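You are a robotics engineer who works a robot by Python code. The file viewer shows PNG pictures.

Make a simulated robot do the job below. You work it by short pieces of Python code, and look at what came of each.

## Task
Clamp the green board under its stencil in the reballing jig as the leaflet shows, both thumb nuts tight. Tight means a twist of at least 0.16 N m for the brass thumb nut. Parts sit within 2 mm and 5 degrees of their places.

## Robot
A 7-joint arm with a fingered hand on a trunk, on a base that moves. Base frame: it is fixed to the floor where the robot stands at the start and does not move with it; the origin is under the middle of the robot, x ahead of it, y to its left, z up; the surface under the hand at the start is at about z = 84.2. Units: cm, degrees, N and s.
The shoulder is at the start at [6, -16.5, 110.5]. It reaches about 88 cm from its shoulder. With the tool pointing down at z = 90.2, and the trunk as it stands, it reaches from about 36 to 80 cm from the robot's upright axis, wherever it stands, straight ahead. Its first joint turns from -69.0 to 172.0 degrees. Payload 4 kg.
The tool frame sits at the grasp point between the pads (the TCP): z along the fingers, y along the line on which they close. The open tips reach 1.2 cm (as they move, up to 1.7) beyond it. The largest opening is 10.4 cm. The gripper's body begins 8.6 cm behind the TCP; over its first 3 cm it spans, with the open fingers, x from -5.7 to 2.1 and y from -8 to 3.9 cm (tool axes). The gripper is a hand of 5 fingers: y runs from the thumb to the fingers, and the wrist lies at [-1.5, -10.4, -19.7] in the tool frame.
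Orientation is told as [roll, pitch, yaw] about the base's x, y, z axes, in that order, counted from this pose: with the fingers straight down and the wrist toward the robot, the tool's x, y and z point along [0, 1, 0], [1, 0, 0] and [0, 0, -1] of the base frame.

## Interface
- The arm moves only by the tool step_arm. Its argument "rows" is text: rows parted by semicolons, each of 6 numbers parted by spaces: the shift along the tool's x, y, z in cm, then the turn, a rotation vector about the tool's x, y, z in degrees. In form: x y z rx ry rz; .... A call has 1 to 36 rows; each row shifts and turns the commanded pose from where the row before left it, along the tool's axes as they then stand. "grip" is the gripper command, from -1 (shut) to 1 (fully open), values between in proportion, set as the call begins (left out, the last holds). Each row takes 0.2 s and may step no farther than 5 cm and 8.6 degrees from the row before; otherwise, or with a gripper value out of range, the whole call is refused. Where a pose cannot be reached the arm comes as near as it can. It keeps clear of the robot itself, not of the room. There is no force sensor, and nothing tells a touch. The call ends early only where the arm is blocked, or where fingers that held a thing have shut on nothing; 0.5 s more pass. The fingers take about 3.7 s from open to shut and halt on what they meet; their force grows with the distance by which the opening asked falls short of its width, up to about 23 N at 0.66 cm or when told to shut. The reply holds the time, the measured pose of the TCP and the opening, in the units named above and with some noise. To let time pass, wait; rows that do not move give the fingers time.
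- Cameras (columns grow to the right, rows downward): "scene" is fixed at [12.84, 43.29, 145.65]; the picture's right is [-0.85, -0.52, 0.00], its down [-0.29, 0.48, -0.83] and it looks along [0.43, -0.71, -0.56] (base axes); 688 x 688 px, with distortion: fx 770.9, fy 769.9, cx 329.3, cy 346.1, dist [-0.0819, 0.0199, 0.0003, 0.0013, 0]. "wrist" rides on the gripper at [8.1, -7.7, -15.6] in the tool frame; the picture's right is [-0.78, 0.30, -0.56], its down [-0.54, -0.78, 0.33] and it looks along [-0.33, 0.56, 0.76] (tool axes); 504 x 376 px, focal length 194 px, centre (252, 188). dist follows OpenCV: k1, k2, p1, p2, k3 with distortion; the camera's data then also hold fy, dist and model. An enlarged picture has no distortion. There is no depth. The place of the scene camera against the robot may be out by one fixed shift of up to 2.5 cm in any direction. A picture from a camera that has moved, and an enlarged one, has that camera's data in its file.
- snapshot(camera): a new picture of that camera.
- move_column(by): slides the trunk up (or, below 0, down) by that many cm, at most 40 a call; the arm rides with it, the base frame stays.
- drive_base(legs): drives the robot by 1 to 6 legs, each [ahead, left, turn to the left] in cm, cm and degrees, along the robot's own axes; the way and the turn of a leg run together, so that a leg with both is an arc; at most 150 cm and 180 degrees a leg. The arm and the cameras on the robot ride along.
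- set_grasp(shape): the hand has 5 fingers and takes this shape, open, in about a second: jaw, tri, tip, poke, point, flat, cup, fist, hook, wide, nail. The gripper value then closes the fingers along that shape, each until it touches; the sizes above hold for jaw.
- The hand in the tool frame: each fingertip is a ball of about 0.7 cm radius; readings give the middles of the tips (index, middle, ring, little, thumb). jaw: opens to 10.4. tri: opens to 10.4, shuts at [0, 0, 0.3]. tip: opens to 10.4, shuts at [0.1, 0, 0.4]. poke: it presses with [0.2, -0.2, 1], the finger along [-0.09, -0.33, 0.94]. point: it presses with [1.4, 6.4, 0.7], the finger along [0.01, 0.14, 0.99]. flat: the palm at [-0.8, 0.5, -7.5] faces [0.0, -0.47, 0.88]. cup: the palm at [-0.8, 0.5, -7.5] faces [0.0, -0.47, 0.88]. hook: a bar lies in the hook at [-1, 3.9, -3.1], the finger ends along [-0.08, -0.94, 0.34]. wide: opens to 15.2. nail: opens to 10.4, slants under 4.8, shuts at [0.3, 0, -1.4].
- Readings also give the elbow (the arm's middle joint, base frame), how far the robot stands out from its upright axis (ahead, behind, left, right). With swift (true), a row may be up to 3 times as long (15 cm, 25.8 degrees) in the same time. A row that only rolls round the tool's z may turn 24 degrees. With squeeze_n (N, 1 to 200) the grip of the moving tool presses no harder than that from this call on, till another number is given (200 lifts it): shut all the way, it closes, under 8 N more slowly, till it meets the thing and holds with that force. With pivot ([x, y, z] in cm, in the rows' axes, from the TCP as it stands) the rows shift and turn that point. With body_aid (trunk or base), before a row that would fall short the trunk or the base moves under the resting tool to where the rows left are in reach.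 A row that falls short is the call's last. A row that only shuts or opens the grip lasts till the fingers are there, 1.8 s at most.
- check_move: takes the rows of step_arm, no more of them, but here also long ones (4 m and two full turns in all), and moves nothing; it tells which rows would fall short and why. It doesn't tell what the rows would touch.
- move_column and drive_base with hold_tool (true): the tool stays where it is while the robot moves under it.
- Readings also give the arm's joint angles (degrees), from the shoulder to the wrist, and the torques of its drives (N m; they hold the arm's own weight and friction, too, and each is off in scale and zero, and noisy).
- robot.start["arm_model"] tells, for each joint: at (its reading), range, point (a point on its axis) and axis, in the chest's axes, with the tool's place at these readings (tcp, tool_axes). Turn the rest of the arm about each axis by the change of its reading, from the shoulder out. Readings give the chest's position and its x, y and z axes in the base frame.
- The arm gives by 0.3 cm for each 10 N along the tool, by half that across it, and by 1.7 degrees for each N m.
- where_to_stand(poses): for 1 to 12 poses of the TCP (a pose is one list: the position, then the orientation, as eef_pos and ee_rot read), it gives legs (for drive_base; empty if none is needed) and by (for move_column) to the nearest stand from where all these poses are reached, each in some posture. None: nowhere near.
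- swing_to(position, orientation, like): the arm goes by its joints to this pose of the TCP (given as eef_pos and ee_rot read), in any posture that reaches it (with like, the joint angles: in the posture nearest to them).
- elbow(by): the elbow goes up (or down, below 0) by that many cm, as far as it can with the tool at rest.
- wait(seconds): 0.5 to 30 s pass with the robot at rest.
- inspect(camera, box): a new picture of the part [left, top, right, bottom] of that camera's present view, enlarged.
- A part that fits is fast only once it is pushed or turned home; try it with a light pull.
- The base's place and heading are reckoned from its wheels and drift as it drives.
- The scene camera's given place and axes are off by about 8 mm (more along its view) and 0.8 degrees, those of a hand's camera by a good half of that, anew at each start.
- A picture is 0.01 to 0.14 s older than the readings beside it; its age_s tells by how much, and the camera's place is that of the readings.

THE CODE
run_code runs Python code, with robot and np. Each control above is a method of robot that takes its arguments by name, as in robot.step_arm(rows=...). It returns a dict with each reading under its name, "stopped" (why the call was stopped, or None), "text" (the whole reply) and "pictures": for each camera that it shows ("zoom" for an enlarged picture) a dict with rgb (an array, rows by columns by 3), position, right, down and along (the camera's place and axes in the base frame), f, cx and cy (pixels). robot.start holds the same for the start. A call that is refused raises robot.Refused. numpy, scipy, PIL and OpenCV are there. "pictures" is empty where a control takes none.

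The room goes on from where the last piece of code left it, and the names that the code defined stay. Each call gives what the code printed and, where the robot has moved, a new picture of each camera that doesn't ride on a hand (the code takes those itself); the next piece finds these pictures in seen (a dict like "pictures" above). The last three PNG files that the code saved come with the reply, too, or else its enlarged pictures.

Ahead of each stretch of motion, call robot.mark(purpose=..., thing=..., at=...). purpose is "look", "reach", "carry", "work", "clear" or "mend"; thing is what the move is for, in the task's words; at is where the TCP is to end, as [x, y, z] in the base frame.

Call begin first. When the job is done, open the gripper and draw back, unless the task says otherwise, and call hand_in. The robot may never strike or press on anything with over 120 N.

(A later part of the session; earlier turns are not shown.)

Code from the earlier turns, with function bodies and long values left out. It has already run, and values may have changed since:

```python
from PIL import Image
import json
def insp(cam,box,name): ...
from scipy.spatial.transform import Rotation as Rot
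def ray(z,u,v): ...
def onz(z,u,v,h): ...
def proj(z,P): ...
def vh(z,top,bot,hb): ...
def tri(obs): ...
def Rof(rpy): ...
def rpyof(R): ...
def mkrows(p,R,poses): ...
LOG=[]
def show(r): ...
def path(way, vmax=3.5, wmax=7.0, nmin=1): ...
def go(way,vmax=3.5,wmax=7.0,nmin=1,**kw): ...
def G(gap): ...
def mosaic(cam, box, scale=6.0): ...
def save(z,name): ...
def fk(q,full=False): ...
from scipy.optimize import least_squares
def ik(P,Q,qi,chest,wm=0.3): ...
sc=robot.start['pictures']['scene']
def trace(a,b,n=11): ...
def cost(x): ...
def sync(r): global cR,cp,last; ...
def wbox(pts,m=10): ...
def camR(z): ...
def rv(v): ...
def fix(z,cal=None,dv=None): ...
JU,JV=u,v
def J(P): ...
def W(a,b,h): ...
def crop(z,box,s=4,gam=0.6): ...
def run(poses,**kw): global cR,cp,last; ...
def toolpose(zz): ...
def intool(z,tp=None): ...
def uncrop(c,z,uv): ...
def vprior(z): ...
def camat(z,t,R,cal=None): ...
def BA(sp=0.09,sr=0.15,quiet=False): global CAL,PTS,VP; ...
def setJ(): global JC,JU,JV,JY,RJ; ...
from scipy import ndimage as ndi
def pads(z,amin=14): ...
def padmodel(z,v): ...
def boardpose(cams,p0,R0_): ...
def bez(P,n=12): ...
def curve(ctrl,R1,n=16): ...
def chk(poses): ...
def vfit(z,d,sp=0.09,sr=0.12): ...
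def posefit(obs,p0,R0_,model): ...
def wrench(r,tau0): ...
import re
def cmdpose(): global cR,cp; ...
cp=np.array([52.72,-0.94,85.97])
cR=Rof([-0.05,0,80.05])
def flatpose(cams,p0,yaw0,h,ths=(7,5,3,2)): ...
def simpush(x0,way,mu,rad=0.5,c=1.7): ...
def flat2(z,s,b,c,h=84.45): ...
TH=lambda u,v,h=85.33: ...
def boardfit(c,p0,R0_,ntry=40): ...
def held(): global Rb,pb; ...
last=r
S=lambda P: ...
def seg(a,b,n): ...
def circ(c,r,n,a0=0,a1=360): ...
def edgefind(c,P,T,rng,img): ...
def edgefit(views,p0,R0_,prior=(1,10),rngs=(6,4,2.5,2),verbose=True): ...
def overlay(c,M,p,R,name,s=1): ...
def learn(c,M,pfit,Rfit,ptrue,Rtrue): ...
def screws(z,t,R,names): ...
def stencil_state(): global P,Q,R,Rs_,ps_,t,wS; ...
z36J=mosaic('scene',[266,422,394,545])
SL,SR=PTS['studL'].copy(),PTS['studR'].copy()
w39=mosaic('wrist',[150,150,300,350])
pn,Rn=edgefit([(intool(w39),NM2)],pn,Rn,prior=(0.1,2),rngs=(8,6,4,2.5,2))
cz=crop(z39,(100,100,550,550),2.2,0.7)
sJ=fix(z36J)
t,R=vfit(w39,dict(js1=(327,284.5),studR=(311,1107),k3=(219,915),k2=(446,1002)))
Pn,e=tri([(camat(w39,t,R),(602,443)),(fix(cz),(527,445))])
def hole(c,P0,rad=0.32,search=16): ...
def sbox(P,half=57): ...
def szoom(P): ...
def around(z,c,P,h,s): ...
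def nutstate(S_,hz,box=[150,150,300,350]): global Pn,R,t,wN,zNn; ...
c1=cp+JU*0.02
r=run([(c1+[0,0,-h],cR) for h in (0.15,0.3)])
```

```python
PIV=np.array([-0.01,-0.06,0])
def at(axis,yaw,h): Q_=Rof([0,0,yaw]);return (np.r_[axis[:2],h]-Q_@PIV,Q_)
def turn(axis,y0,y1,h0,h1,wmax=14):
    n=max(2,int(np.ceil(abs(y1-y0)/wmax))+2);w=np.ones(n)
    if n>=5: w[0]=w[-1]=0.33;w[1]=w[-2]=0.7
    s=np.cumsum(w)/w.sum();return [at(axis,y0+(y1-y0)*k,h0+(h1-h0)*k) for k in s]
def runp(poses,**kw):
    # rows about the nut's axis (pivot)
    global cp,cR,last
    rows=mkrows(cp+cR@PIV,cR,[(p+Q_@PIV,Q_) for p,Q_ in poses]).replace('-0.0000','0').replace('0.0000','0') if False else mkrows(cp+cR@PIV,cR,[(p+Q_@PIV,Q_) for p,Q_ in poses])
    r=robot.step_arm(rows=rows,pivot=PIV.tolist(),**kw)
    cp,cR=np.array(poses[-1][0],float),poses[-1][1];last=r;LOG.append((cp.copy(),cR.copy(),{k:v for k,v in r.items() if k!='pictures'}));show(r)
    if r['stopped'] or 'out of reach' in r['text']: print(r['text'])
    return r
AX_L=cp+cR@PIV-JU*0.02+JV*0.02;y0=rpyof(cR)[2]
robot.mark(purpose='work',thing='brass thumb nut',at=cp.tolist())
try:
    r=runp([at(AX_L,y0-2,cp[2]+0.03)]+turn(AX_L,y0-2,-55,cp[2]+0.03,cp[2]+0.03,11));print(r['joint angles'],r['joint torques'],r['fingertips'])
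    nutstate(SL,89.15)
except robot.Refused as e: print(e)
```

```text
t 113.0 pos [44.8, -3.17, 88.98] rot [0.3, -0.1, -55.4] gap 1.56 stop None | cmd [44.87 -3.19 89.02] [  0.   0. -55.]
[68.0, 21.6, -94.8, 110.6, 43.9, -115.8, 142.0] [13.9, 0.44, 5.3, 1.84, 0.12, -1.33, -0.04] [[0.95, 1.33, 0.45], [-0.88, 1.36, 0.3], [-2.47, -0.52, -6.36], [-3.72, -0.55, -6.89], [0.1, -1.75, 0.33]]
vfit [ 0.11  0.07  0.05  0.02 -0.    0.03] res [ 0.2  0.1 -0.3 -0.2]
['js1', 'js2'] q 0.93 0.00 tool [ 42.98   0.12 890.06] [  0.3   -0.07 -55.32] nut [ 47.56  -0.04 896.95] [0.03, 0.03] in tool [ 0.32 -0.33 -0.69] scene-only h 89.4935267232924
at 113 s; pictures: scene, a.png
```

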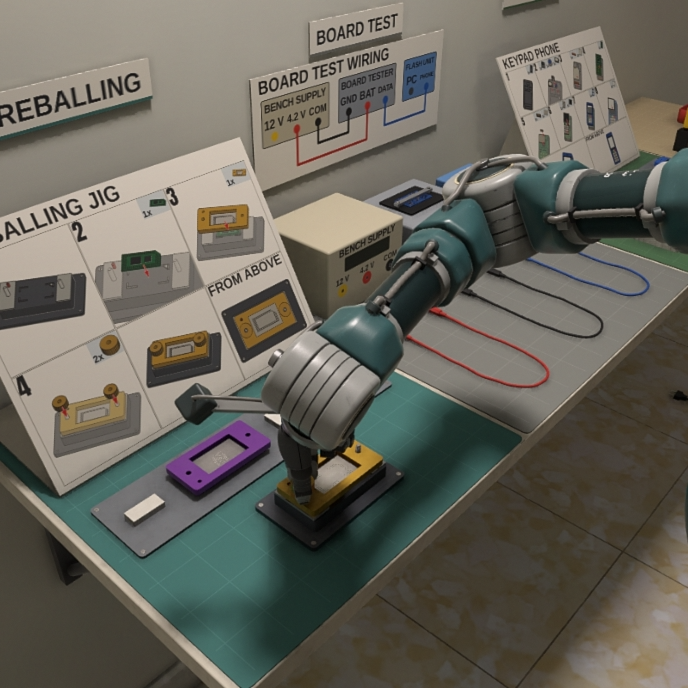

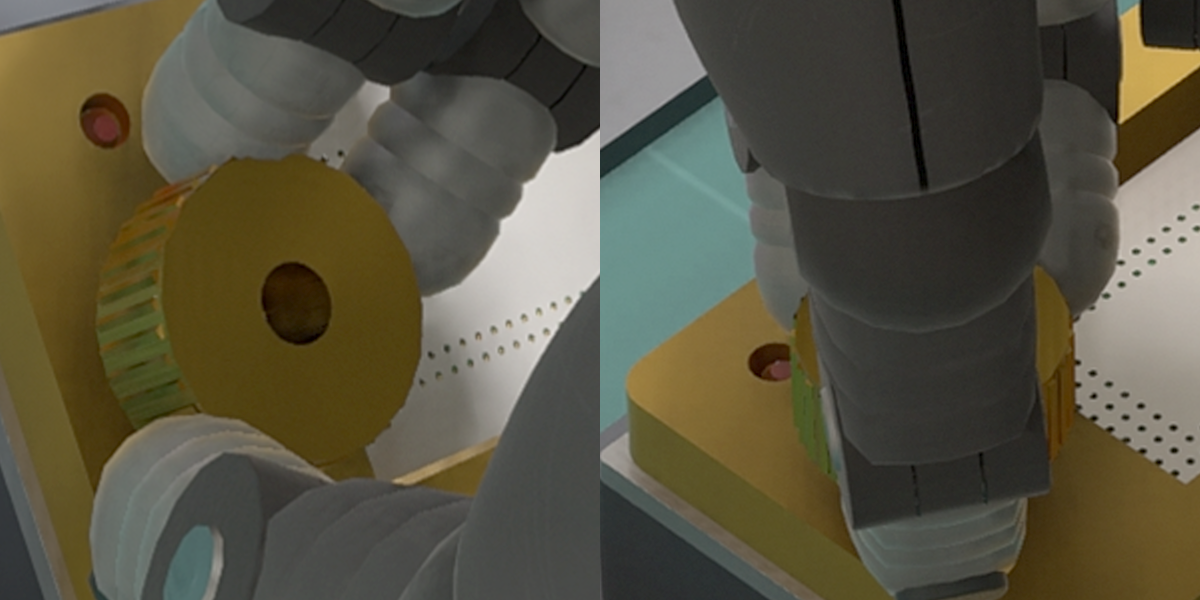

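```python
def nuth(S_,hz,box=[150,140,300,330],pic=True):
    # height of the nut's top, taking it to be on the stud's axis
    global wN,zNn,t,R
    wN=mosaic('wrist',box);zNn=szoom(S_);P0=np.r_[S_[:2],hz]
    d=screws(wN,*vprior(wN),['js1','js2','js3','js4']);t,R=vfit(wN,d) if d else vprior(wN)
    cw_=camat(wN,t,R);cs_=fix(zNn);out=[]
    for c in (cw_,cs_):
        a,q=hole(c,P0,search=10);o,dd=ray(c,*a);k=((S_-o)[:2]@dd[:2])/(dd[:2]@dd[:2]);X=o+k*dd;out.append((round(X[2],3),round(float(np.linalg.norm((X-S_)[:2])),3),round(float(q),2)))
    print(list(d),'wrist,scene (h,miss,q):',out,'stud in tool',(R.T@(P0-t)),'true-cmd',t-cp)
    if pic: Image.fromarray(np.hstack([around(wN,cw_,P0,170,1.8)['rgb'],around(zNn,cs_,P0,170,1.8)['rgb']])).save('a.png')
    return out
nuth(SL,89.15)
AX_L=AX_L+JU*0.04
ps=turn(AX_L,-55,205,89.02,88.98,20)
if chk(ps):
    r=runp([(cp,cR)]+ps,grip=G(3.3),squeeze_n=8);print(r['joint angles'],r['joint torques'],r['fingertips'])
    nuth(SL,89.15)
```

```text
vfit [ 0.11  0.07  0.05  0.02 -0.    0.03] res [ 0.2  0.1 -0.3 -0.2]
['js1', 'js2'] wrist,scene (h,miss,q): [(np.float64(89.129), 0.001, 0.89), (np.float64(89.382), 0.074, 0.02)] stud in tool [ 0.06 -0.08 -0.14] true-cmd [ 0.08  0.05 -0.01]
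every row is in reach
t 118.6 pos [44.92, -3.14, 89.02] rot [0.0, 0.1, -155.0] gap 3.31 stop None | cmd [44.78 -3.14 88.98] [   0.    0. -155.]
[86.4, 14.3, -112.2, 79.3, 113.7, -95.8, -142.9] [18.32, -0.64, 5.79, -0.69, 0.36, -0.66, 0.15] [[0.87, 2.39, 0.38], [-0.88, 2.28, 0.36], [-2.53, -0.71, -5.56], [-3.67, -0.8, -6.15], [-0.01, -2.41, 0.22]]
vfit [-0.01  0.06  0.05  0.01  0.01 -0.02] res [ 0.2  0.1 -0.1 -0. ]
['js1', 'js2'] wrist,scene (h,miss,q): [(np.float64(89.112), 0.001, 0.59), (np.float64(88.882), 0.154, 0.01)] stud in tool [-0.05 -0.09 -0.17] true-cmd [0.1  0.03 0.  ]
at 119 s; pictures: scene, a.png
```

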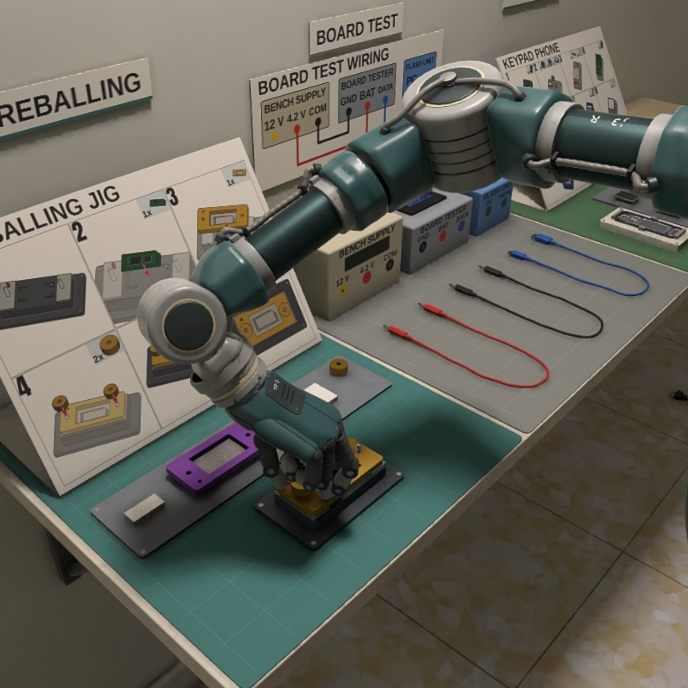

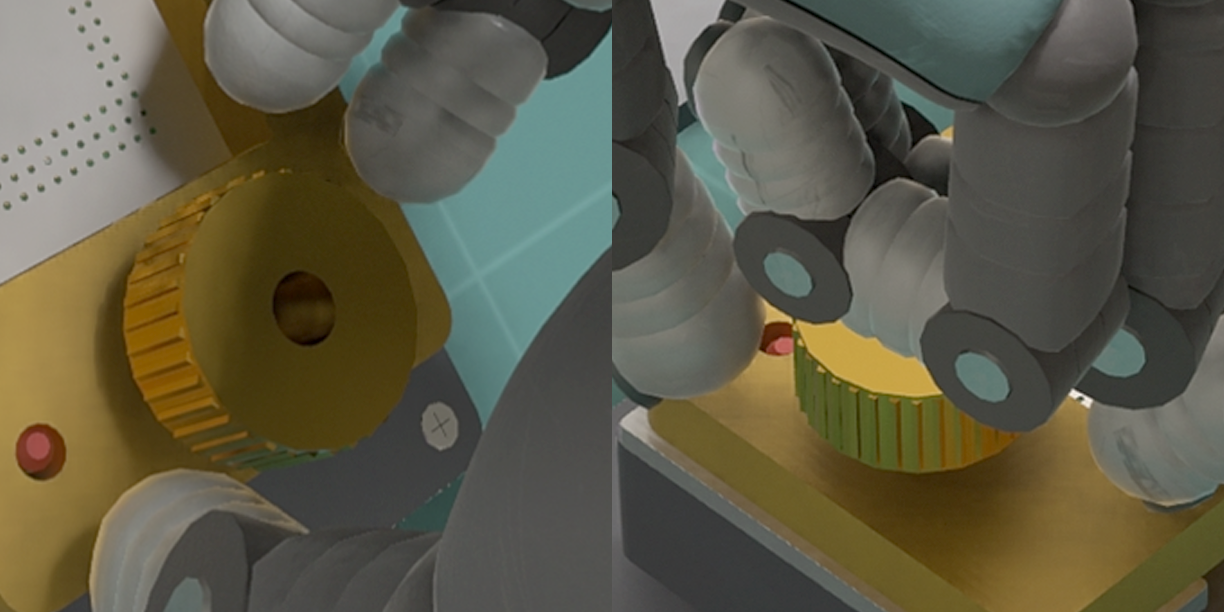

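```python
def stroke(axis,h0,h1,y0=205,y1=-35,sq=8):
    r=runp([(cp,cR)]+turn(axis,y0,y1,h0,h1,15),grip=-1,squeeze_n=sq);print(r['joint angles'],r['joint torques'],r['fingertips'][:2],r['fingertips'][4]);return r
def back(axis,h1,y0=-35,y1=205):
    r=runp([(cp,cR)]+turn(axis,y0,y1,cp[2],h1,22),grip=G(3.1),squeeze_n=8);print(r['joint angles'],r['joint torques']);return r
r=stroke(AX_L,88.98,88.9)
nuth(SL,89.05)
```

```text
t 124.0 pos [44.98, -3.17, 88.81] rot [0.2, 0.0, -35.1] gap 1.57 stop None | cmd [44.89 -3.14 88.9 ] [  0.   0. -35.]
[67.9, 26.8, -96.6, 117.0, 34.6, -106.9, 124.5] [13.64, -0.39, 6.12, 2.63, -0.38, -0.28, 0.1] [[0.84, 1.24, 0.4], [-0.87, 1.19, 0.43]] [-0.15, -1.85, 0.31]
vfit [0.08 0.04 0.09 0.02 0.03 0.14] res [ 0.6  0.2 -0.7 -0.3]
['js1', 'js2'] wrist,scene (h,miss,q): [(np.float64(89.065), 0.002, 1.2), (np.float64(89.074), 0.001, 0.5)] stud in tool [ 0.01 -0.14 -0.2 ] true-cmd [ 0.17  0.01 -0.05]
at 124 s; pictures: scene, a.png
```

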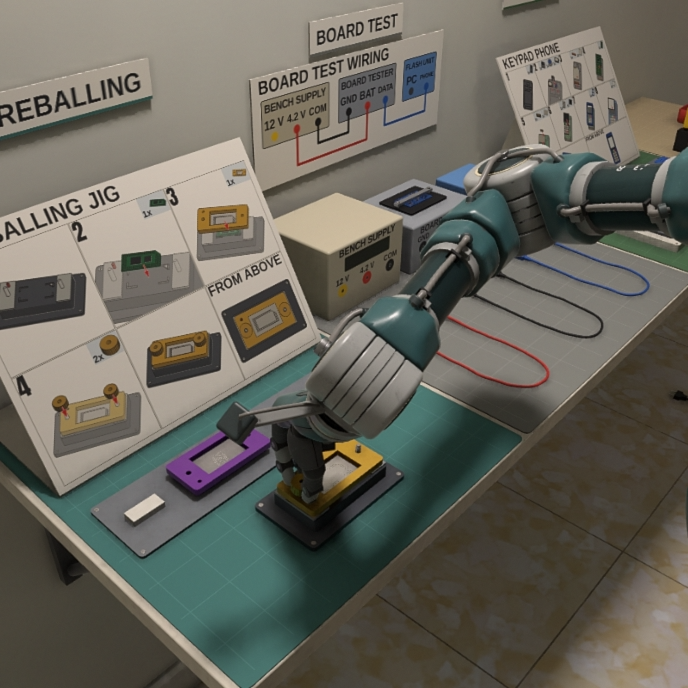

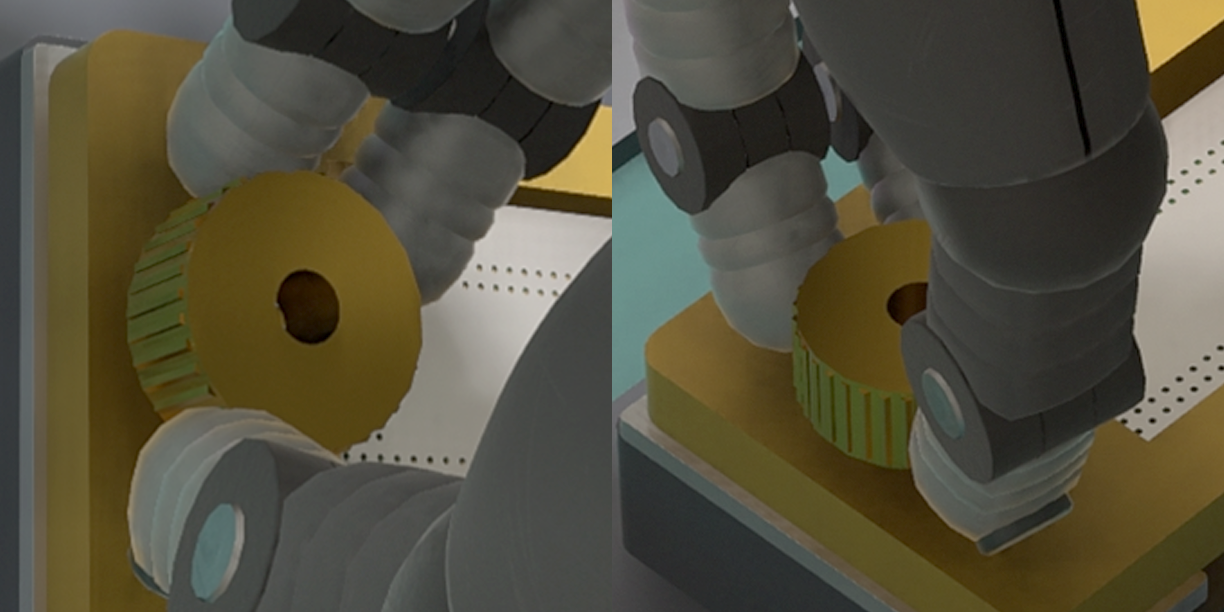

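```python
h=89.065
for k in range(4):
    back(AX_L,max(h-0.10,88.7))
    r=stroke(AX_L,cp[2],max(h-0.16,88.68))
    o=nuth(SL,h-0.066)
    hn=o[0][0];print('height',hn,'step',h-hn)
    ok=0.035<h-hn<0.1 and not r['stopped'] and 'out of reach' not in r['text'];h=hn
    if not ok: break
```

```text
t 129.0 pos [44.86, -3.0, 88.93] rot [-0.1, 0.1, -155.2] gap 3.3 stop None | cmd [44.78 -3.14 88.97] [   0.    0. -155.]
[84.9, 14.8, -110.2, 79.1, 112.1, -97.1, -142.6] [17.98, -0.43, 5.76, 0.2, 0.33, -0.64, 0.14]
t 134.4 pos [44.92, -3.1, 88.87] rot [0.0, -0.1, -35.2] gap 1.61 stop None | cmd [44.89 -3.14 88.91] [  0.   0. -35.]
[64.6, 26.8, -93.2, 117.0, 32.1, -109.1, 121.9] [13.17, -0.11, 5.63, 3.01, -0.2, -0.62, 0.06] [[0.93, 1.29, 0.42], [-0.92, 1.45, 0.47]] [0.02, -1.85, 0.24]
vfit [0.06 0.02 0.06 0.01 0.02 0.08] res [ 0.4  0.1 -0.4 -0.2]
['js1', 'js2'] wrist,scene (h,miss,q): [(np.float64(88.994), 0.003, 1.26), (np.float64(89.01), 0.002, 0.15)] stud in tool [ 0.03 -0.03 -0.12] true-cmd [ 0.07  0.05 -0.03]
height 88.994 step 0.07099999999999795
t 139.1 pos [44.79, -3.12, 89.08] rot [0.0, -0.1, -155.0] gap 3.3 stop None | cmd [44.78 -3.14 88.89] [   0.    0. -155.]
[83.4, 15.4, -107.6, 79.2, 110.3, -98.9, -141.9] [18.26, -0.63, 5.63, -0.26, 0.3, -0.64, 0.15]
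t 144.6 pos [44.93, -3.14, 88.88] rot [0.2, 0.0, -34.9] gap 1.8 stop None | cmd [44.89 -3.14 88.83] [  0.   0. -35.]
[60.9, 27.1, -89.2, 117.2, 29.0, -110.5, 118.6] [14.08, -0.41, 5.64, 3.3, -0.36, -0.71, 0.06] [[0.9, 1.28, 0.29], [-0.82, 1.32, 0.39]] [-0.06, -1.77, 0.16]
vfit [ 0.    0.02  0.05  0.   -0.01 -0.01] res [-0.1  0.1  0.1 -0.2]
['js1', 'js2'] wrist,scene (h,miss,q): [(np.float64(88.926), 0.005, 1.15), (np.float64(88.942), 0.002, 0.1)] stud in tool [-0.01 -0.06 -0.03] true-cmd [0.12 0.07 0.07]
height 88.926 step 0.06799999999999784
t 149.1 pos [44.69, -3.1, 89.08] rot [-0.1, 0.2, -154.9] gap 3.32 stop None | cmd [44.78 -3.14 88.83] [   0.    0. -155.]
[83.8, 15.3, -108.2, 79.5, 110.5, -98.3, -141.9] [18.12, -0.17, 5.78, 0.1, 0.31, -0.72, 0.09]
t 154.3 pos [44.94, -3.01, 88.98] rot [0.2, 0.1, -34.6] gap 1.66 stop None | cmd [44.89 -3.14 88.77] [  0.   0. -35.]
[62.7, 27.3, -91.0, 117.2, 30.5, -109.4, 119.7] [13.33, 1.0, 5.84, 2.36, -0.59, -0.66, 0.09] [[0.99, 1.44, 0.4], [-0.87, 1.32, 0.31]] [0.01, -1.89, 0.32]
vfit [ 0.04  0.02 -0.02  0.01  0.04  0.12] res [ 0.5 -0.  -0.6  0. ]
['js1', 'js2'] wrist,scene (h,miss,q): [(np.float64(88.87), 0.003, 1.18), (np.float64(88.876), 0.002, 0.27)] stud in tool [ 0.01 -0.05  0.1 ] true-cmd [0.09 0.06 0.2 ]
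height 88.87 step 0.055999999999997385
t 158.9 pos [44.84, -3.1, 88.94] rot [0.0, -0.1, -154.6] gap 3.01 stop None | cmd [44.78 -3.14 88.77] [   0.    0. -155.]
[83.7, 15.2, -108.0, 79.2, 110.4, -98.8, -142.3] [18.16, -0.63, 5.87, 0.1, 0.31, -0.65, 0.17]
t 164.2 pos [44.83, -3.04, 88.86] rot [0.2, 0.0, -34.7] gap 1.35 stop None | cmd [44.89 -3.14 88.71] [  0.   0. -35.]
[60.5, 27.2, -88.8, 117.2, 28.7, -110.5, 118.0] [13.99, 0.69, 5.06, 2.35, -0.44, -1.01, -0.03] [[1.0, 1.26, 0.34], [-0.91, 1.43, 0.52]] [-0.03, -1.69, 0.25]
vfit [ 0.07  0.04  0.01  0.01 -0.    0.02] res [ 0.1  0.  -0.1 -0.1]
['js1', 'js2'] wrist,scene (h,miss,q): [(np.float64(88.803), 0.001, 0.96), (np.float64(88.802), 0.003, 0.08)] stud in tool [ 0.01 -0.01  0.12] true-cmd [0.06 0.08 0.21]
height 88.803 step 0.06700000000000728
at 164 s; pictures: scene, a.png
```

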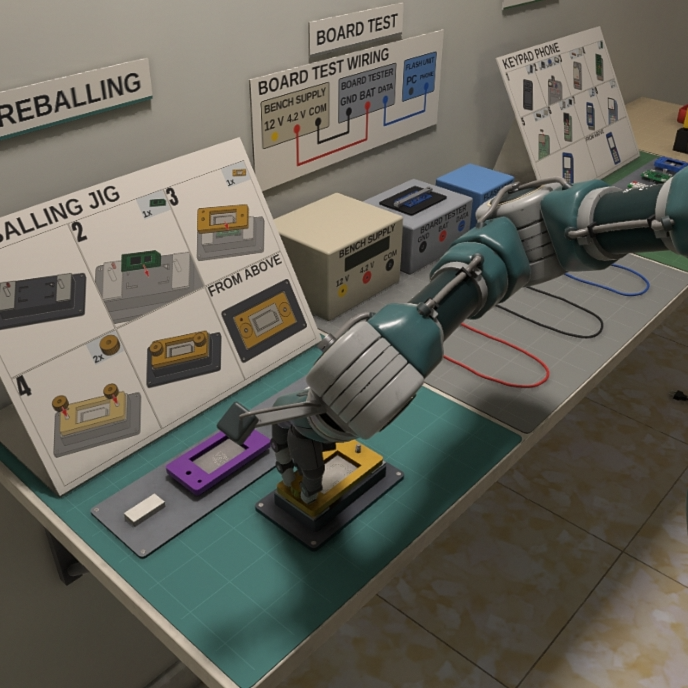

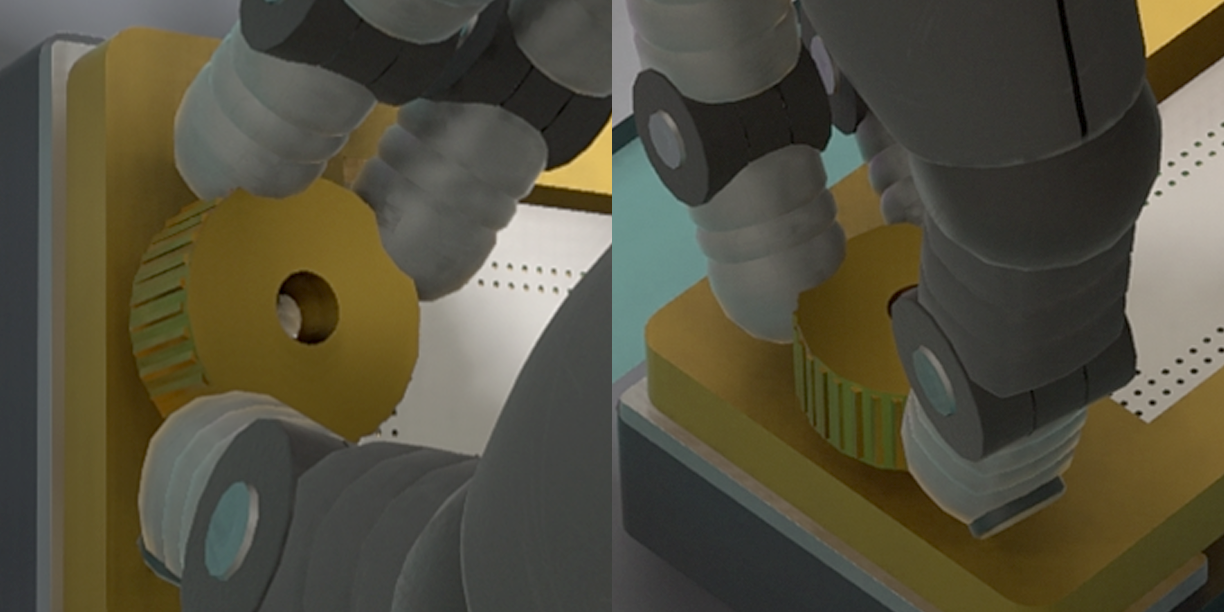

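```python
def truecmd(n=3):
    rng=np.random.default_rng(len(LOG));acc=[]
    def tips(row):
        t=robot.check_move(rows=row)['text'];return np.array(json.loads(re.search(r'\[\[.*\]\]',t).group(0))).mean(0)
    for k in range(n):
        for a in ((0,0,0),(179.99,0,0),(0,179.99,0),(0,0,179.99)):
            d=rng.uniform(-.3,.3,3);acc.append(tips('%.4f %.4f %.4f %g %g %g'%(*d,*a))-cR@d)
    M=np.array([(tips('%g %g %g 0 0 0'%tuple(40*e))-tips('%g %g %g 0 0 0'%tuple(-40*e)))/80 for e in np.eye(3)]).T;U,_,V=np.linalg.svd(M)
    return np.mean(acc,0),U@V
import time;t0=time.time()
p,Q=truecmd(2);print(p,rpyof(Q),'tracked',cp,rpyof(cR),time.time()-t0)
```

```text
[44.94 -3.05 88.99] [  0.    -0.14 -34.79] tracked [44.89 -3.14 88.71] [  0.   0. -35.] 5.667509078979492
at 164 s; pictures: scene
```

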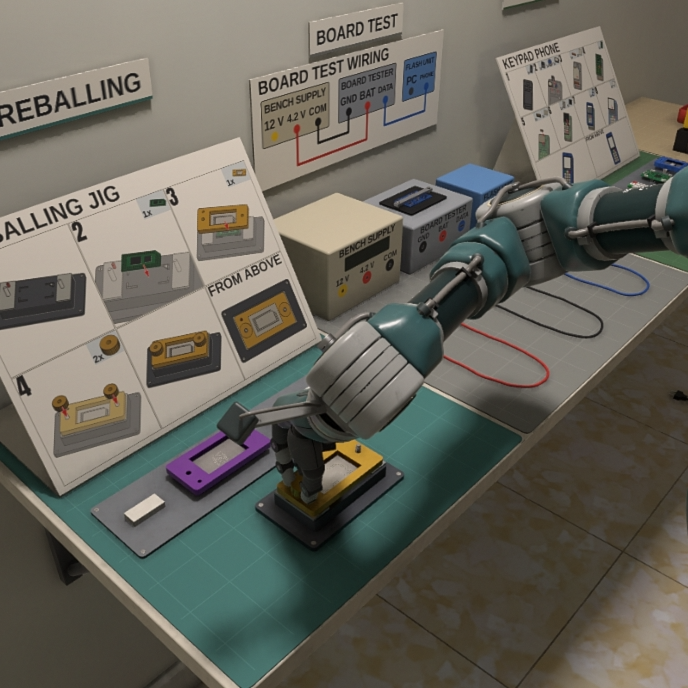

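```python
def mkrows(p,R,poses):
    out=[];p=np.array(p,float)
    for q,Q_ in poses:
        d=np.round(R.T@(np.array(q)-p),2)+0.0;v=np.round(Rot.from_matrix(R.T@Q_).as_rotvec(degrees=True),1)+0.0
        out.append(' '.join('%g'%x for x in list(d)+list(v)));p=p+R@d;R=R@rv(v)
    return '; '.join(out)
cp[2]=88.99
r=runp([(cp,cR),at(AX_L,-28,88.85),at(AX_L,-20,88.68)]+turn(AX_L,-20,205,88.68,88.68,22)[1:],grip=G(3.1),squeeze_n=8);print(r['joint torques'])
r=stroke(AX_L,88.68,88.66)
o=nuth(SL,88.74)
```

```text
t 168.7 pos [44.87, -3.15, 88.65] rot [-0.1, 0.0, -154.7] gap 3.13 stop None | cmd [44.78 -3.14 88.68] [   0.    0. -155.]
[18.02, -0.44, 5.73, 0.21, 0.3, -0.72, 0.09]
t 173.8 pos [44.94, -3.23, 88.59] rot [0.0, -0.4, -34.9] gap 1.35 stop None | cmd [44.89 -3.14 88.66] [  0.   0. -35.]
[60.8, 27.0, -89.7, 116.9, 28.6, -110.3, 118.5] [13.58, -0.09, 6.19, 2.33, -1.09, -0.22, 0.28] [[0.92, 1.32, 0.39], [-0.8, 1.38, 0.37]] [-0.64, -1.62, 0.27]
vfit [0.02 0.02 0.11 0.01 0.01 0.07] res [ 0.3  0.2 -0.3 -0.4]
['js1', 'js2'] wrist,scene (h,miss,q): [(np.float64(88.742), 0.003, 0.94), (np.float64(88.762), 0.001, 0.81)] stud in tool [ 0.11 -0.06 -0.09] true-cmd [ 0.05 -0.03 -0.01]
at 174 s; pictures: scene, a.png
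```

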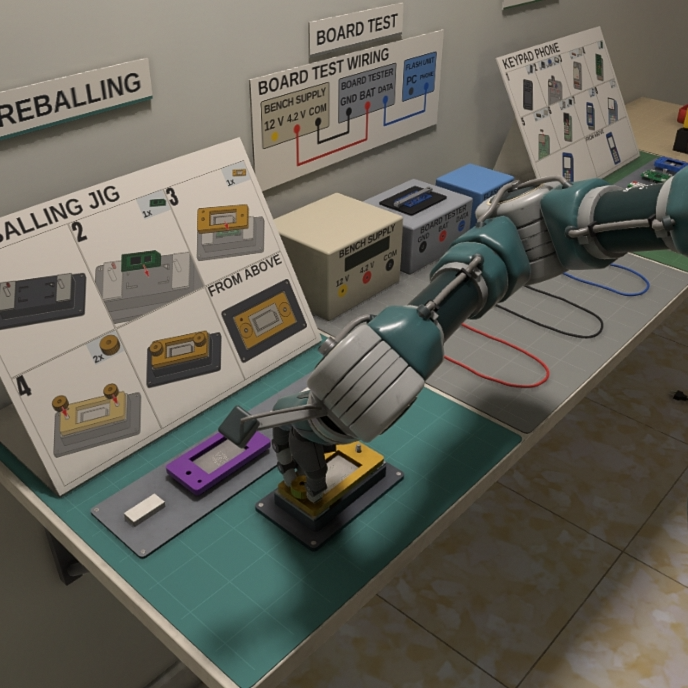

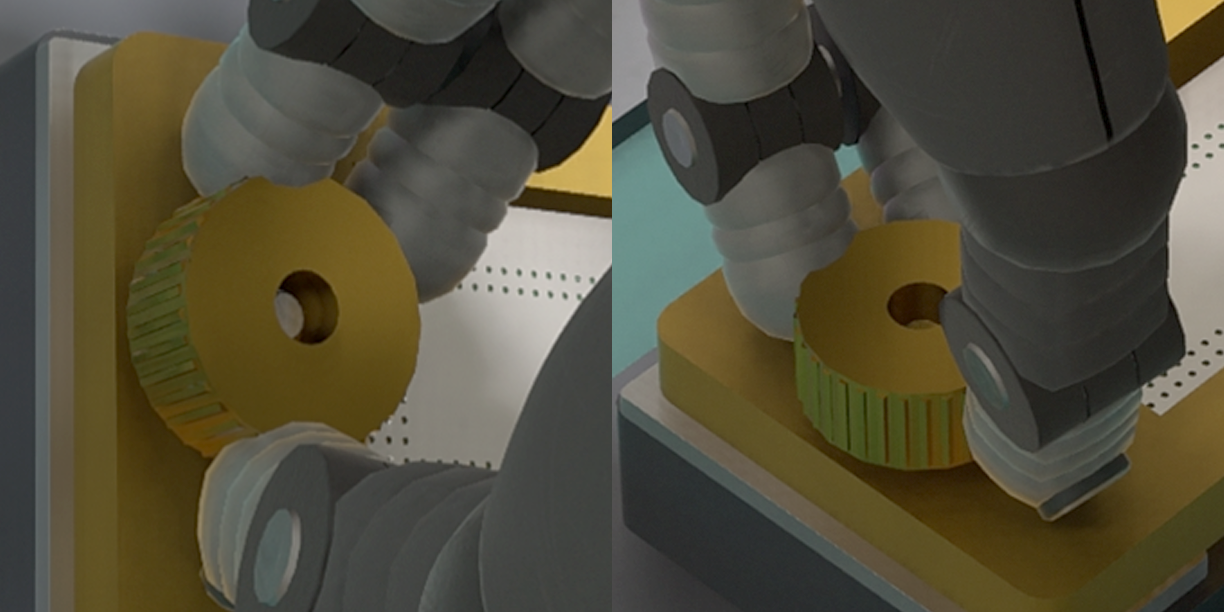

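```python
def twist(q,d):
    p,Q_,pts,axs=fk(q,True);p=p+Q_@np.array([0,-0.06,0.4]);A=np.c_[np.cross(axs,(p-pts)/100),axs@Q_[:,2]]
    w=1/np.array([0.5,0.5,0.35,0.35,0.1,0.12,0.04]);C=np.linalg.inv((A*w[:,None]).T@(A*w[:,None]));x=C@(A*w[:,None]).T@(d*w)
    print('F tool',Q_.T@x[:3],'Mz %.3f +- %.3f'%(x[3],np.sqrt(C[3,3])),'res',d-A@x);return x[3]
base=np.mean([l[2]['joint torques'] for l in LOG[-11:-1] if abs(l[2]['ee_rot'][2]+35)<1],0);print(base)
twist(last['joint angles'],np.array(last['joint torques'])-base)
print([robot.check_move(rows='0 0 0 0 0 0').get('joint torques') for _ in range(2)])
def knurl(z,c,S_,h,a0,a1):
    a=np.radians(np.arange(a0,a1,0.25));hs=np.linspace(h-0.85,h-0.2,24)
    P=np.array([[S_[0]+1.22*np.cos(x),S_[1]+1.22*np.sin(x),y] for y in hs for x in a]);uv=proj(c,P)
    return np.stack([ndi.map_coordinates(z['rgb'][...,k].astype(float),uv[:,::-1].T,order=1).reshape(len(hs),-1) for k in range(3)],-1)
def unwrap(S_,h):
    z=szoom(S_);K=knurl(z,fix(z),S_,h,70,190);return np.repeat((255*(K/255)**0.7).astype(np.uint8),3,0)
KN=[unwrap(SL,88.75)]
Image.fromarray(np.vstack(KN)).resize((960,144)).save('a.png')
```

```text
[13.64  0.16  5.66  2.73 -0.39 -0.66  0.06]
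F tool [3.44 1.99 1.4 ] Mz 0.098 +- 0.052 res [-0.83  0.02 -0.12  0.38 -0.11 -0.03  0.  ]
[None, None]
at 174 s; pictures: scene, a.png
```

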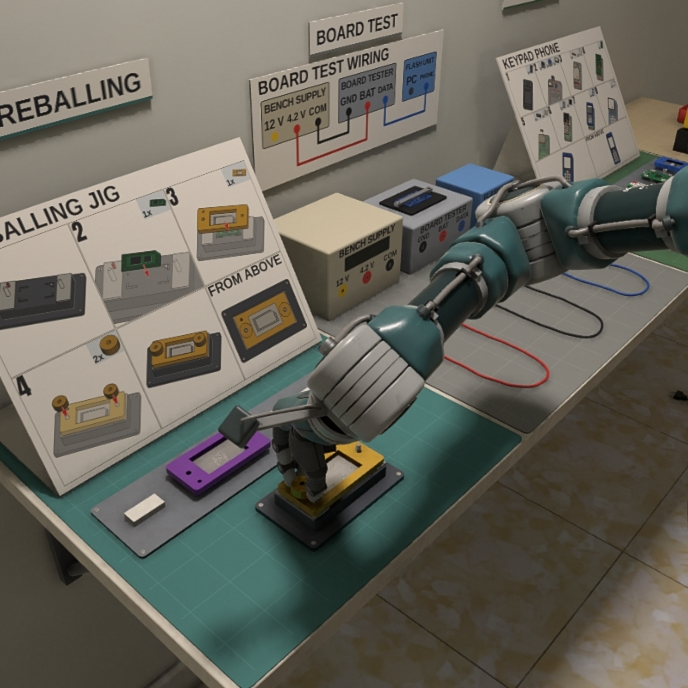

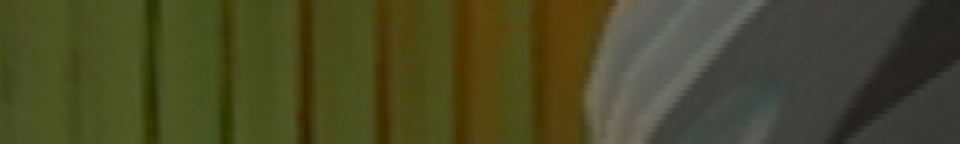

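```python
def phase(K):
    g=K[...,1].astype(float).mean(0)[100:260];g=g-ndi.gaussian_filter1d(g,12);a=np.arange(70,190,0.25)[100:260];w=np.hanning(len(a))
    gg=np.maximum(-g,0)**2;return np.degrees(np.angle((gg*w*np.exp(1j*np.radians(a)*36)).sum()))/36
def look(S_,tag):
    KN.append(unwrap(S_,88.75));print('  ',tag,'knurl phase %.1f'%phase(KN[-1]),last['joint torques'],last['fingertips'][:2],last['fingertips'][4])
    Image.fromarray(np.vstack(KN)).resize((960,72*len(KN))).save('b.png')
print(phase(KN[0]))
r=runp([(cp,cR)]+turn(AX_L,-35,25,cp[2],88.60,16),grip=G(3.1),squeeze_n=200);look(SL,'open')
r=runp([(cp,cR)]*3,grip=-1,squeeze_n=200);look(SL,'gripped')
r=runp(turn(AX_L,25,0,88.6,88.6,9));look(SL,'0')
o=nuth(SL,88.74)
```

```text
-2.0069276055933276
t 176.6 pos [44.91, -2.9, 88.56] rot [-0.1, -0.1, 25.4] gap 3.01 stop None | cmd [44.88 -3.07 88.6 ] [ 0.  0. 25.]
   open knurl phase -1.7 [11.98, 2.32, 5.23, 2.11, -0.66, -0.02, 0.05] [[0.87, 2.3, 0.41], [-0.75, 2.34, 0.39]] [0.02, -2.35, 0.33]
t 178.4 pos [44.82, -2.87, 88.66] rot [0.0, -0.1, 25.4] gap 1.27 stop None | cmd [44.88 -3.07 88.6 ] [ 0.  0. 25.]
   gripped knurl phase -1.5 [12.68, 2.12, 6.01, 1.38, -0.9, -0.13, 0.05] [[0.91, 1.23, 0.34], [-0.92, 1.41, 0.35]] [0.07, -1.44, 0.3]
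t 179.8 pos [44.77, -2.75, 88.64] rot [0.6, -0.3, 1.2] gap 1.14 stop None | cmd [44.89 -3.1  88.6 ] [0. 0. 0.]
   0 knurl phase -2.1 [13.15, 4.77, 5.51, 0.66, -0.92, -1.73, 0.05] [[0.73, 1.0, 0.27], [-0.94, 1.66, 0.43]] [-0.56, -1.49, 0.15]
vfit [ 0.06  0.06  0.09  0.01 -0.01 -0.04] res [ 0.1 -0.  -0.  -0.2 -0.   0.1]
['js1', 'js2', 'js3'] wrist,scene (h,miss,q): [(np.float64(88.746), 0.004, 1.26), (np.float64(88.762), 0.004, 1.08)] stud in tool [-0.35  0.04 -0.09] true-cmd [0.01 0.41 0.05]
at 180 s; pictures: scene, b.png, a.png
```

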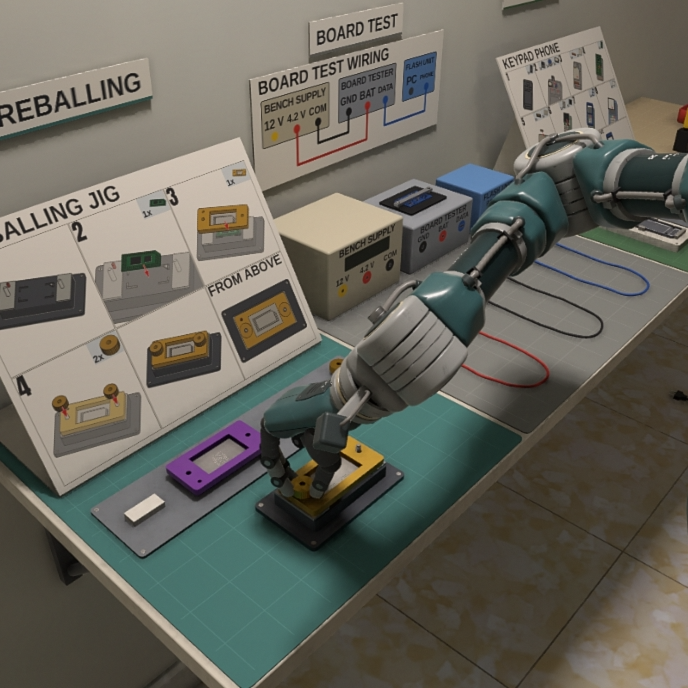

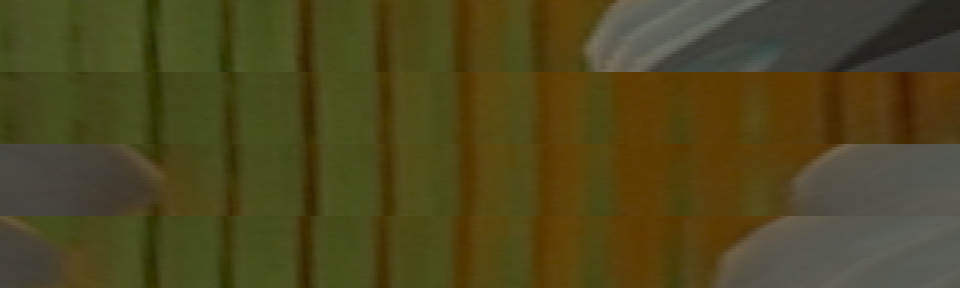

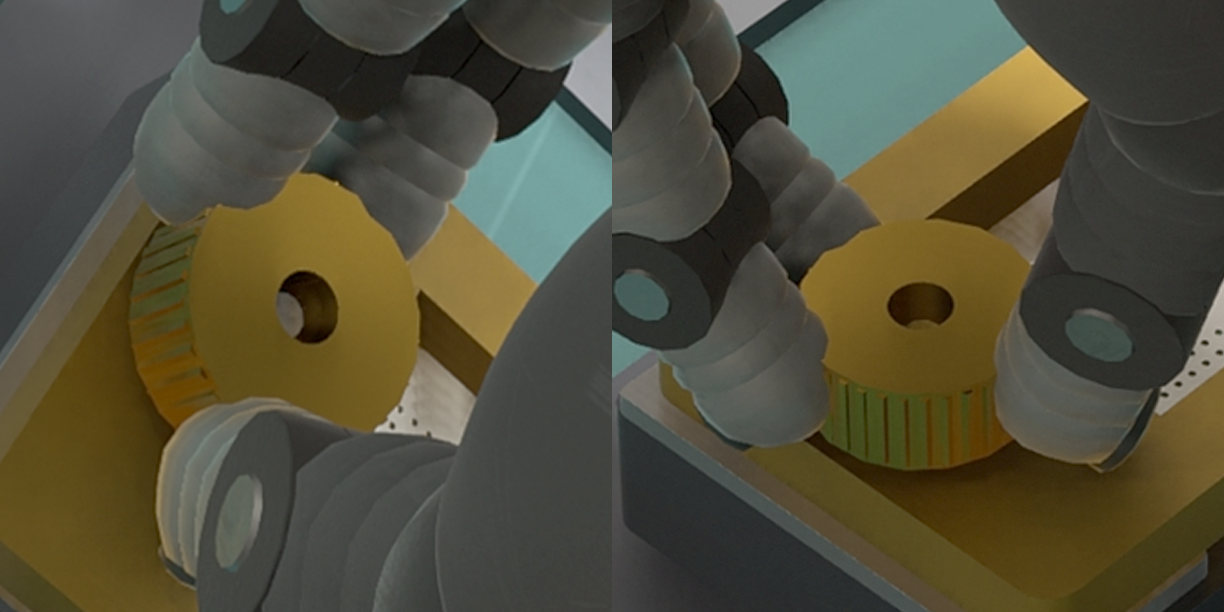

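```python
b0=np.array([13.2,1.0,5.9,2.3,-0.95,-0.15,0.08])
twist(last['joint angles'],np.array(last['joint torques'])-b0)
# gravity model of the wrist joints from all free readings so far
free=[l[2] for l in LOG if 'joint torques' in l[2]]
def regress(q):
    p,Q_,pts,axs=fk(q,True);rows=[]
    for j in (4,5,6):
        g=np.array([0,0,9.81]);r=[axs[j]@np.cross((p-pts[j])/100,g)]+[axs[j]@np.cross(Q_[:,k],g) for k in range(3)]+[float(j==k) for k in (4,5,6)]+[axs[j]@np.cross(axs[6],g)*(j==4),axs[j]@np.cross(axs[6],g)*(j==5),axs[j]@np.cross(axs[5],g)*(j==4)]
        rows.append(r)
    return np.array(rows)
X=np.vstack([regress(r['joint angles']) for r in free]);Y=np.concatenate([r['joint torques'][4:] for r in free]);wt=np.tile([1/.1,1/.1,1/.04],len(free))
GM=least_squares(lambda x:np.r_[(X@x-Y)*wt,x*0.01],np.zeros(X.shape[1]),loss='cauchy').x
E=(Y-X@GM).reshape(-1,3);print(np.median(np.abs(E),0))
for r_,e in list(zip(free,E))[-24:]: print(r_['clock'],r_['ee_rot'][2],r_['finger_gap'],e)
```

```text
F tool [-6.52 -0.16 -0.71] Mz 0.270 +- 0.049 res [-0.3   0.32  0.22 -0.    0.01  0.03 -0.  ]
[0.08 0.08 0.03]
95.0 -10.7 4.94 [-0.05  0.12 -0.03]
97.1 -10.7 6.71 [ 0.05  0.07 -0.01]
100.9 79.4 3.81 [ 0.13 -0.04  0.  ]
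101.7 79.4 3.81 [-0.02  0.13 -0.03]
103.4 79.4 1.53 [ 0.02 -0.    0.02]
106.8 79.4 1.37 [-0.03  0.14  0.05]
107.8 79.4 1.37 [-0.05  0.13  0.05]
109.3 79.4 1.39 [-0.07 -0.48 -0.07]
113.0 -55.4 1.56 [ 0.63 -0.7  -0.13]
118.6 -155.0 3.31 [ 0.04 -0.    0.07]
124.0 -35.1 1.57 [0.31 0.19 0.01]
129.0 -155.2 3.3 [0.01 0.01 0.05]
134.4 -35.2 1.61 [ 0.5  -0.17 -0.04]
139.1 -155.0 3.3 [-0.03  0.01  0.06]
144.6 -34.9 1.8 [ 0.35 -0.3  -0.03]
149.1 -154.9 3.32 [-0.02 -0.07  0.  ]
154.3 -34.6 1.66 [ 0.12 -0.24 -0.  ]
158.9 -154.6 3.01 [-0.01  0.    0.08]
164.2 -34.7 1.35 [ 0.27 -0.6  -0.12]
168.7 -154.7 3.13 [-0.02 -0.07  0.  ]
173.8 -34.9 1.35 [-0.38  0.19  0.18]
176.6 25.4 3.01 [ 0.04 -0.19 -0.05]
178.4 25.4 1.27 [-0.2  -0.3  -0.05]
179.8 1.2 1.14 [-0.09 -1.63 -0.04]
at 180 s; pictures: none, as the robot has not moved
```

```python
A=np.vstack([np.repeat(K.astype(float).mean(0)[None,60:360],40,0) for K in KN]);A=A[...,1]/(A[...,0]+5);A=(A-A.min())/(np.ptp(A))
Image.fromarray((A*255).astype(np.uint8)).resize((1200,400),Image.NEAREST).save('a.png')
Image.fromarray(np.clip(np.vstack([np.repeat(K.astype(float).mean(0)[None,60:360],40,0) for K in KN])*2,0,255).astype(np.uint8)).resize((1200,400),Image.NEAREST).save('b.png')
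```

```text
at 180 s; pictures: a.png, b.png
```

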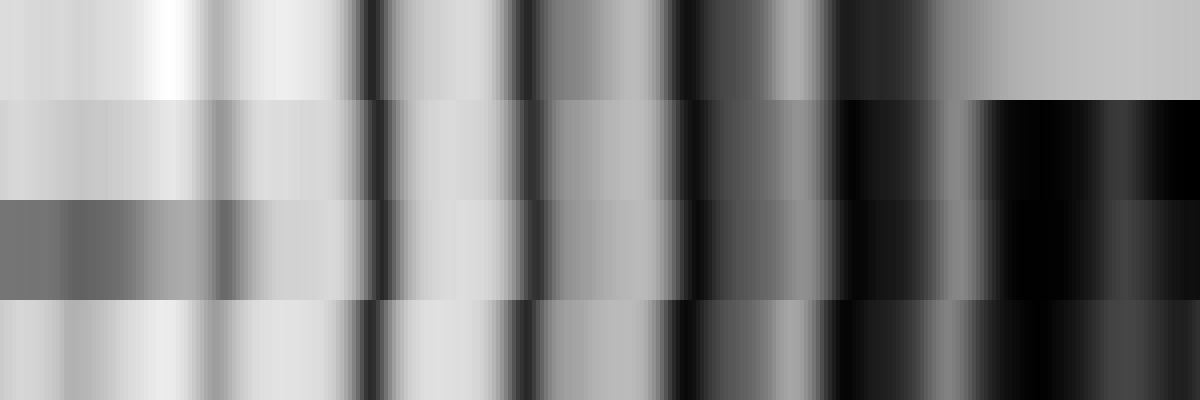

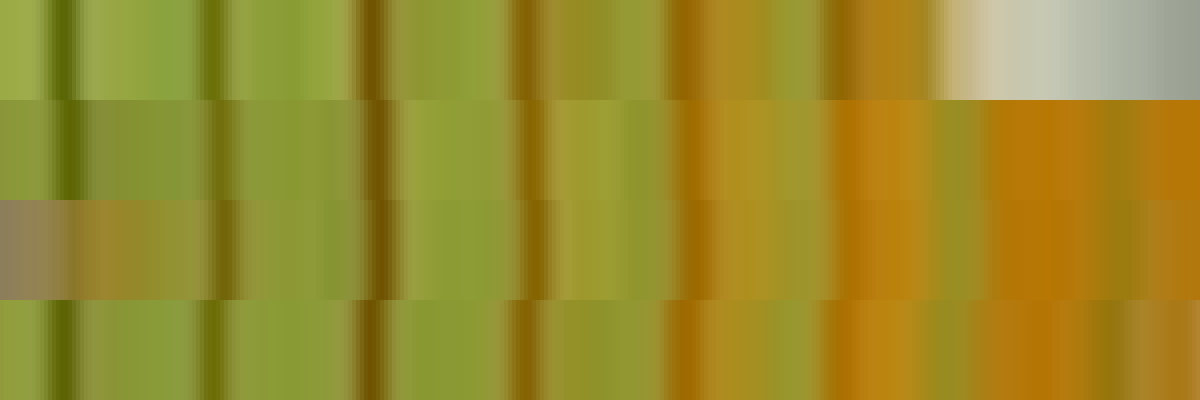

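```python
def twist2(r):
    q=r['joint angles'];e=np.array(r['joint torques'][4:])-regress(q)@GM
    p,Q_,pts,axs=fk(q,True);p=p+Q_@np.array([0,-0.06,0.4]);A=np.c_[np.cross(axs,(p-pts)/100),axs@Q_[:,2]][4:]
    w=1/np.array([0.1,0.12,0.04]);Aw=np.vstack([A*w[:,None],np.diag([1/10,1/10,1/3,0])]);C=np.linalg.inv(Aw.T@Aw);x=C@Aw.T@np.r_[e*w,np.zeros(4)]
    print('   e',e,'F tool',Q_.T@x[:3],'Mz %.3f +- %.3f'%(x[3],np.sqrt(C[3,3])));return x[3]
for l in LOG[-9:]: print(l[2]['clock'],end='');twist2(l[2])
r=runp(turn(AX_L,0,-15,88.6,88.6,9));look(SL,'-15');twist2(r)
o=nuth(SL,88.74)
```

```text
149.1   e [-0.02 -0.07  0.  ] F tool [ 0.24  0.2  -0.01] Mz -0.009 +- 0.051
154.3   e [ 0.12 -0.24 -0.  ] F tool [-1.06  0.04  0.01] Mz 0.048 +- 0.052
158.9   e [-0.01  0.    0.08] F tool [ 0.25 -0.01  0.  ] Mz 0.093 +- 0.051
164.2   e [ 0.27 -0.6  -0.12] F tool [-2.94  0.32  0.01] Mz -0.017 +- 0.052
168.7   e [-0.02 -0.07  0.  ] F tool [ 0.23  0.18 -0.01] Mz -0.013 +- 0.051
173.8   e [-0.38  0.19  0.18] F tool [ 1.84  0.99 -0.05] Mz 0.128 +- 0.052
176.6   e [ 0.04 -0.19 -0.05] F tool [-0.77 -0.64  0.04] Mz -0.017 +- 0.051
178.4   e [-0.2  -0.3  -0.05] F tool [-1.53  0.44 -0.  ] Mz 0.006 +- 0.051
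179.8   e [-0.09 -1.63 -0.04] F tool [-6.55  0.77 -0.  ] Mz 0.252 +- 0.050
t 181.2 pos [44.8, -2.73, 88.62] rot [0.4, 0.1, -13.7] gap 1.2 stop None | cmd [44.89 -3.12 88.6 ] [  0.   0. -15.]
   -15 knurl phase 4.1 [13.27, 3.86, 5.13, 0.87, -0.49, -1.95, 0.12] [[0.86, 1.02, 0.27], [-0.82, 1.57, 0.44]] [-0.55, -1.38, 0.18]
   e [ 0.32 -1.7   0.03] F tool [-6.76  0.53  0.01] Mz 0.353 +- 0.050
vfit [ 0.1   0.04  0.01  0.01 -0.01 -0.  ] res [-0.  -0.1 -0.  -0.1]
['js1', 'js2'] wrist,scene (h,miss,q): [(np.float64(88.75), 0.0, 1.11), (np.float64(88.76), 0.005, 1.28)] stud in tool [-0.37  0.12 -0.09] true-cmd [0.02 0.46 0.05]
at 181 s; pictures: scene, b.png, a.png
```

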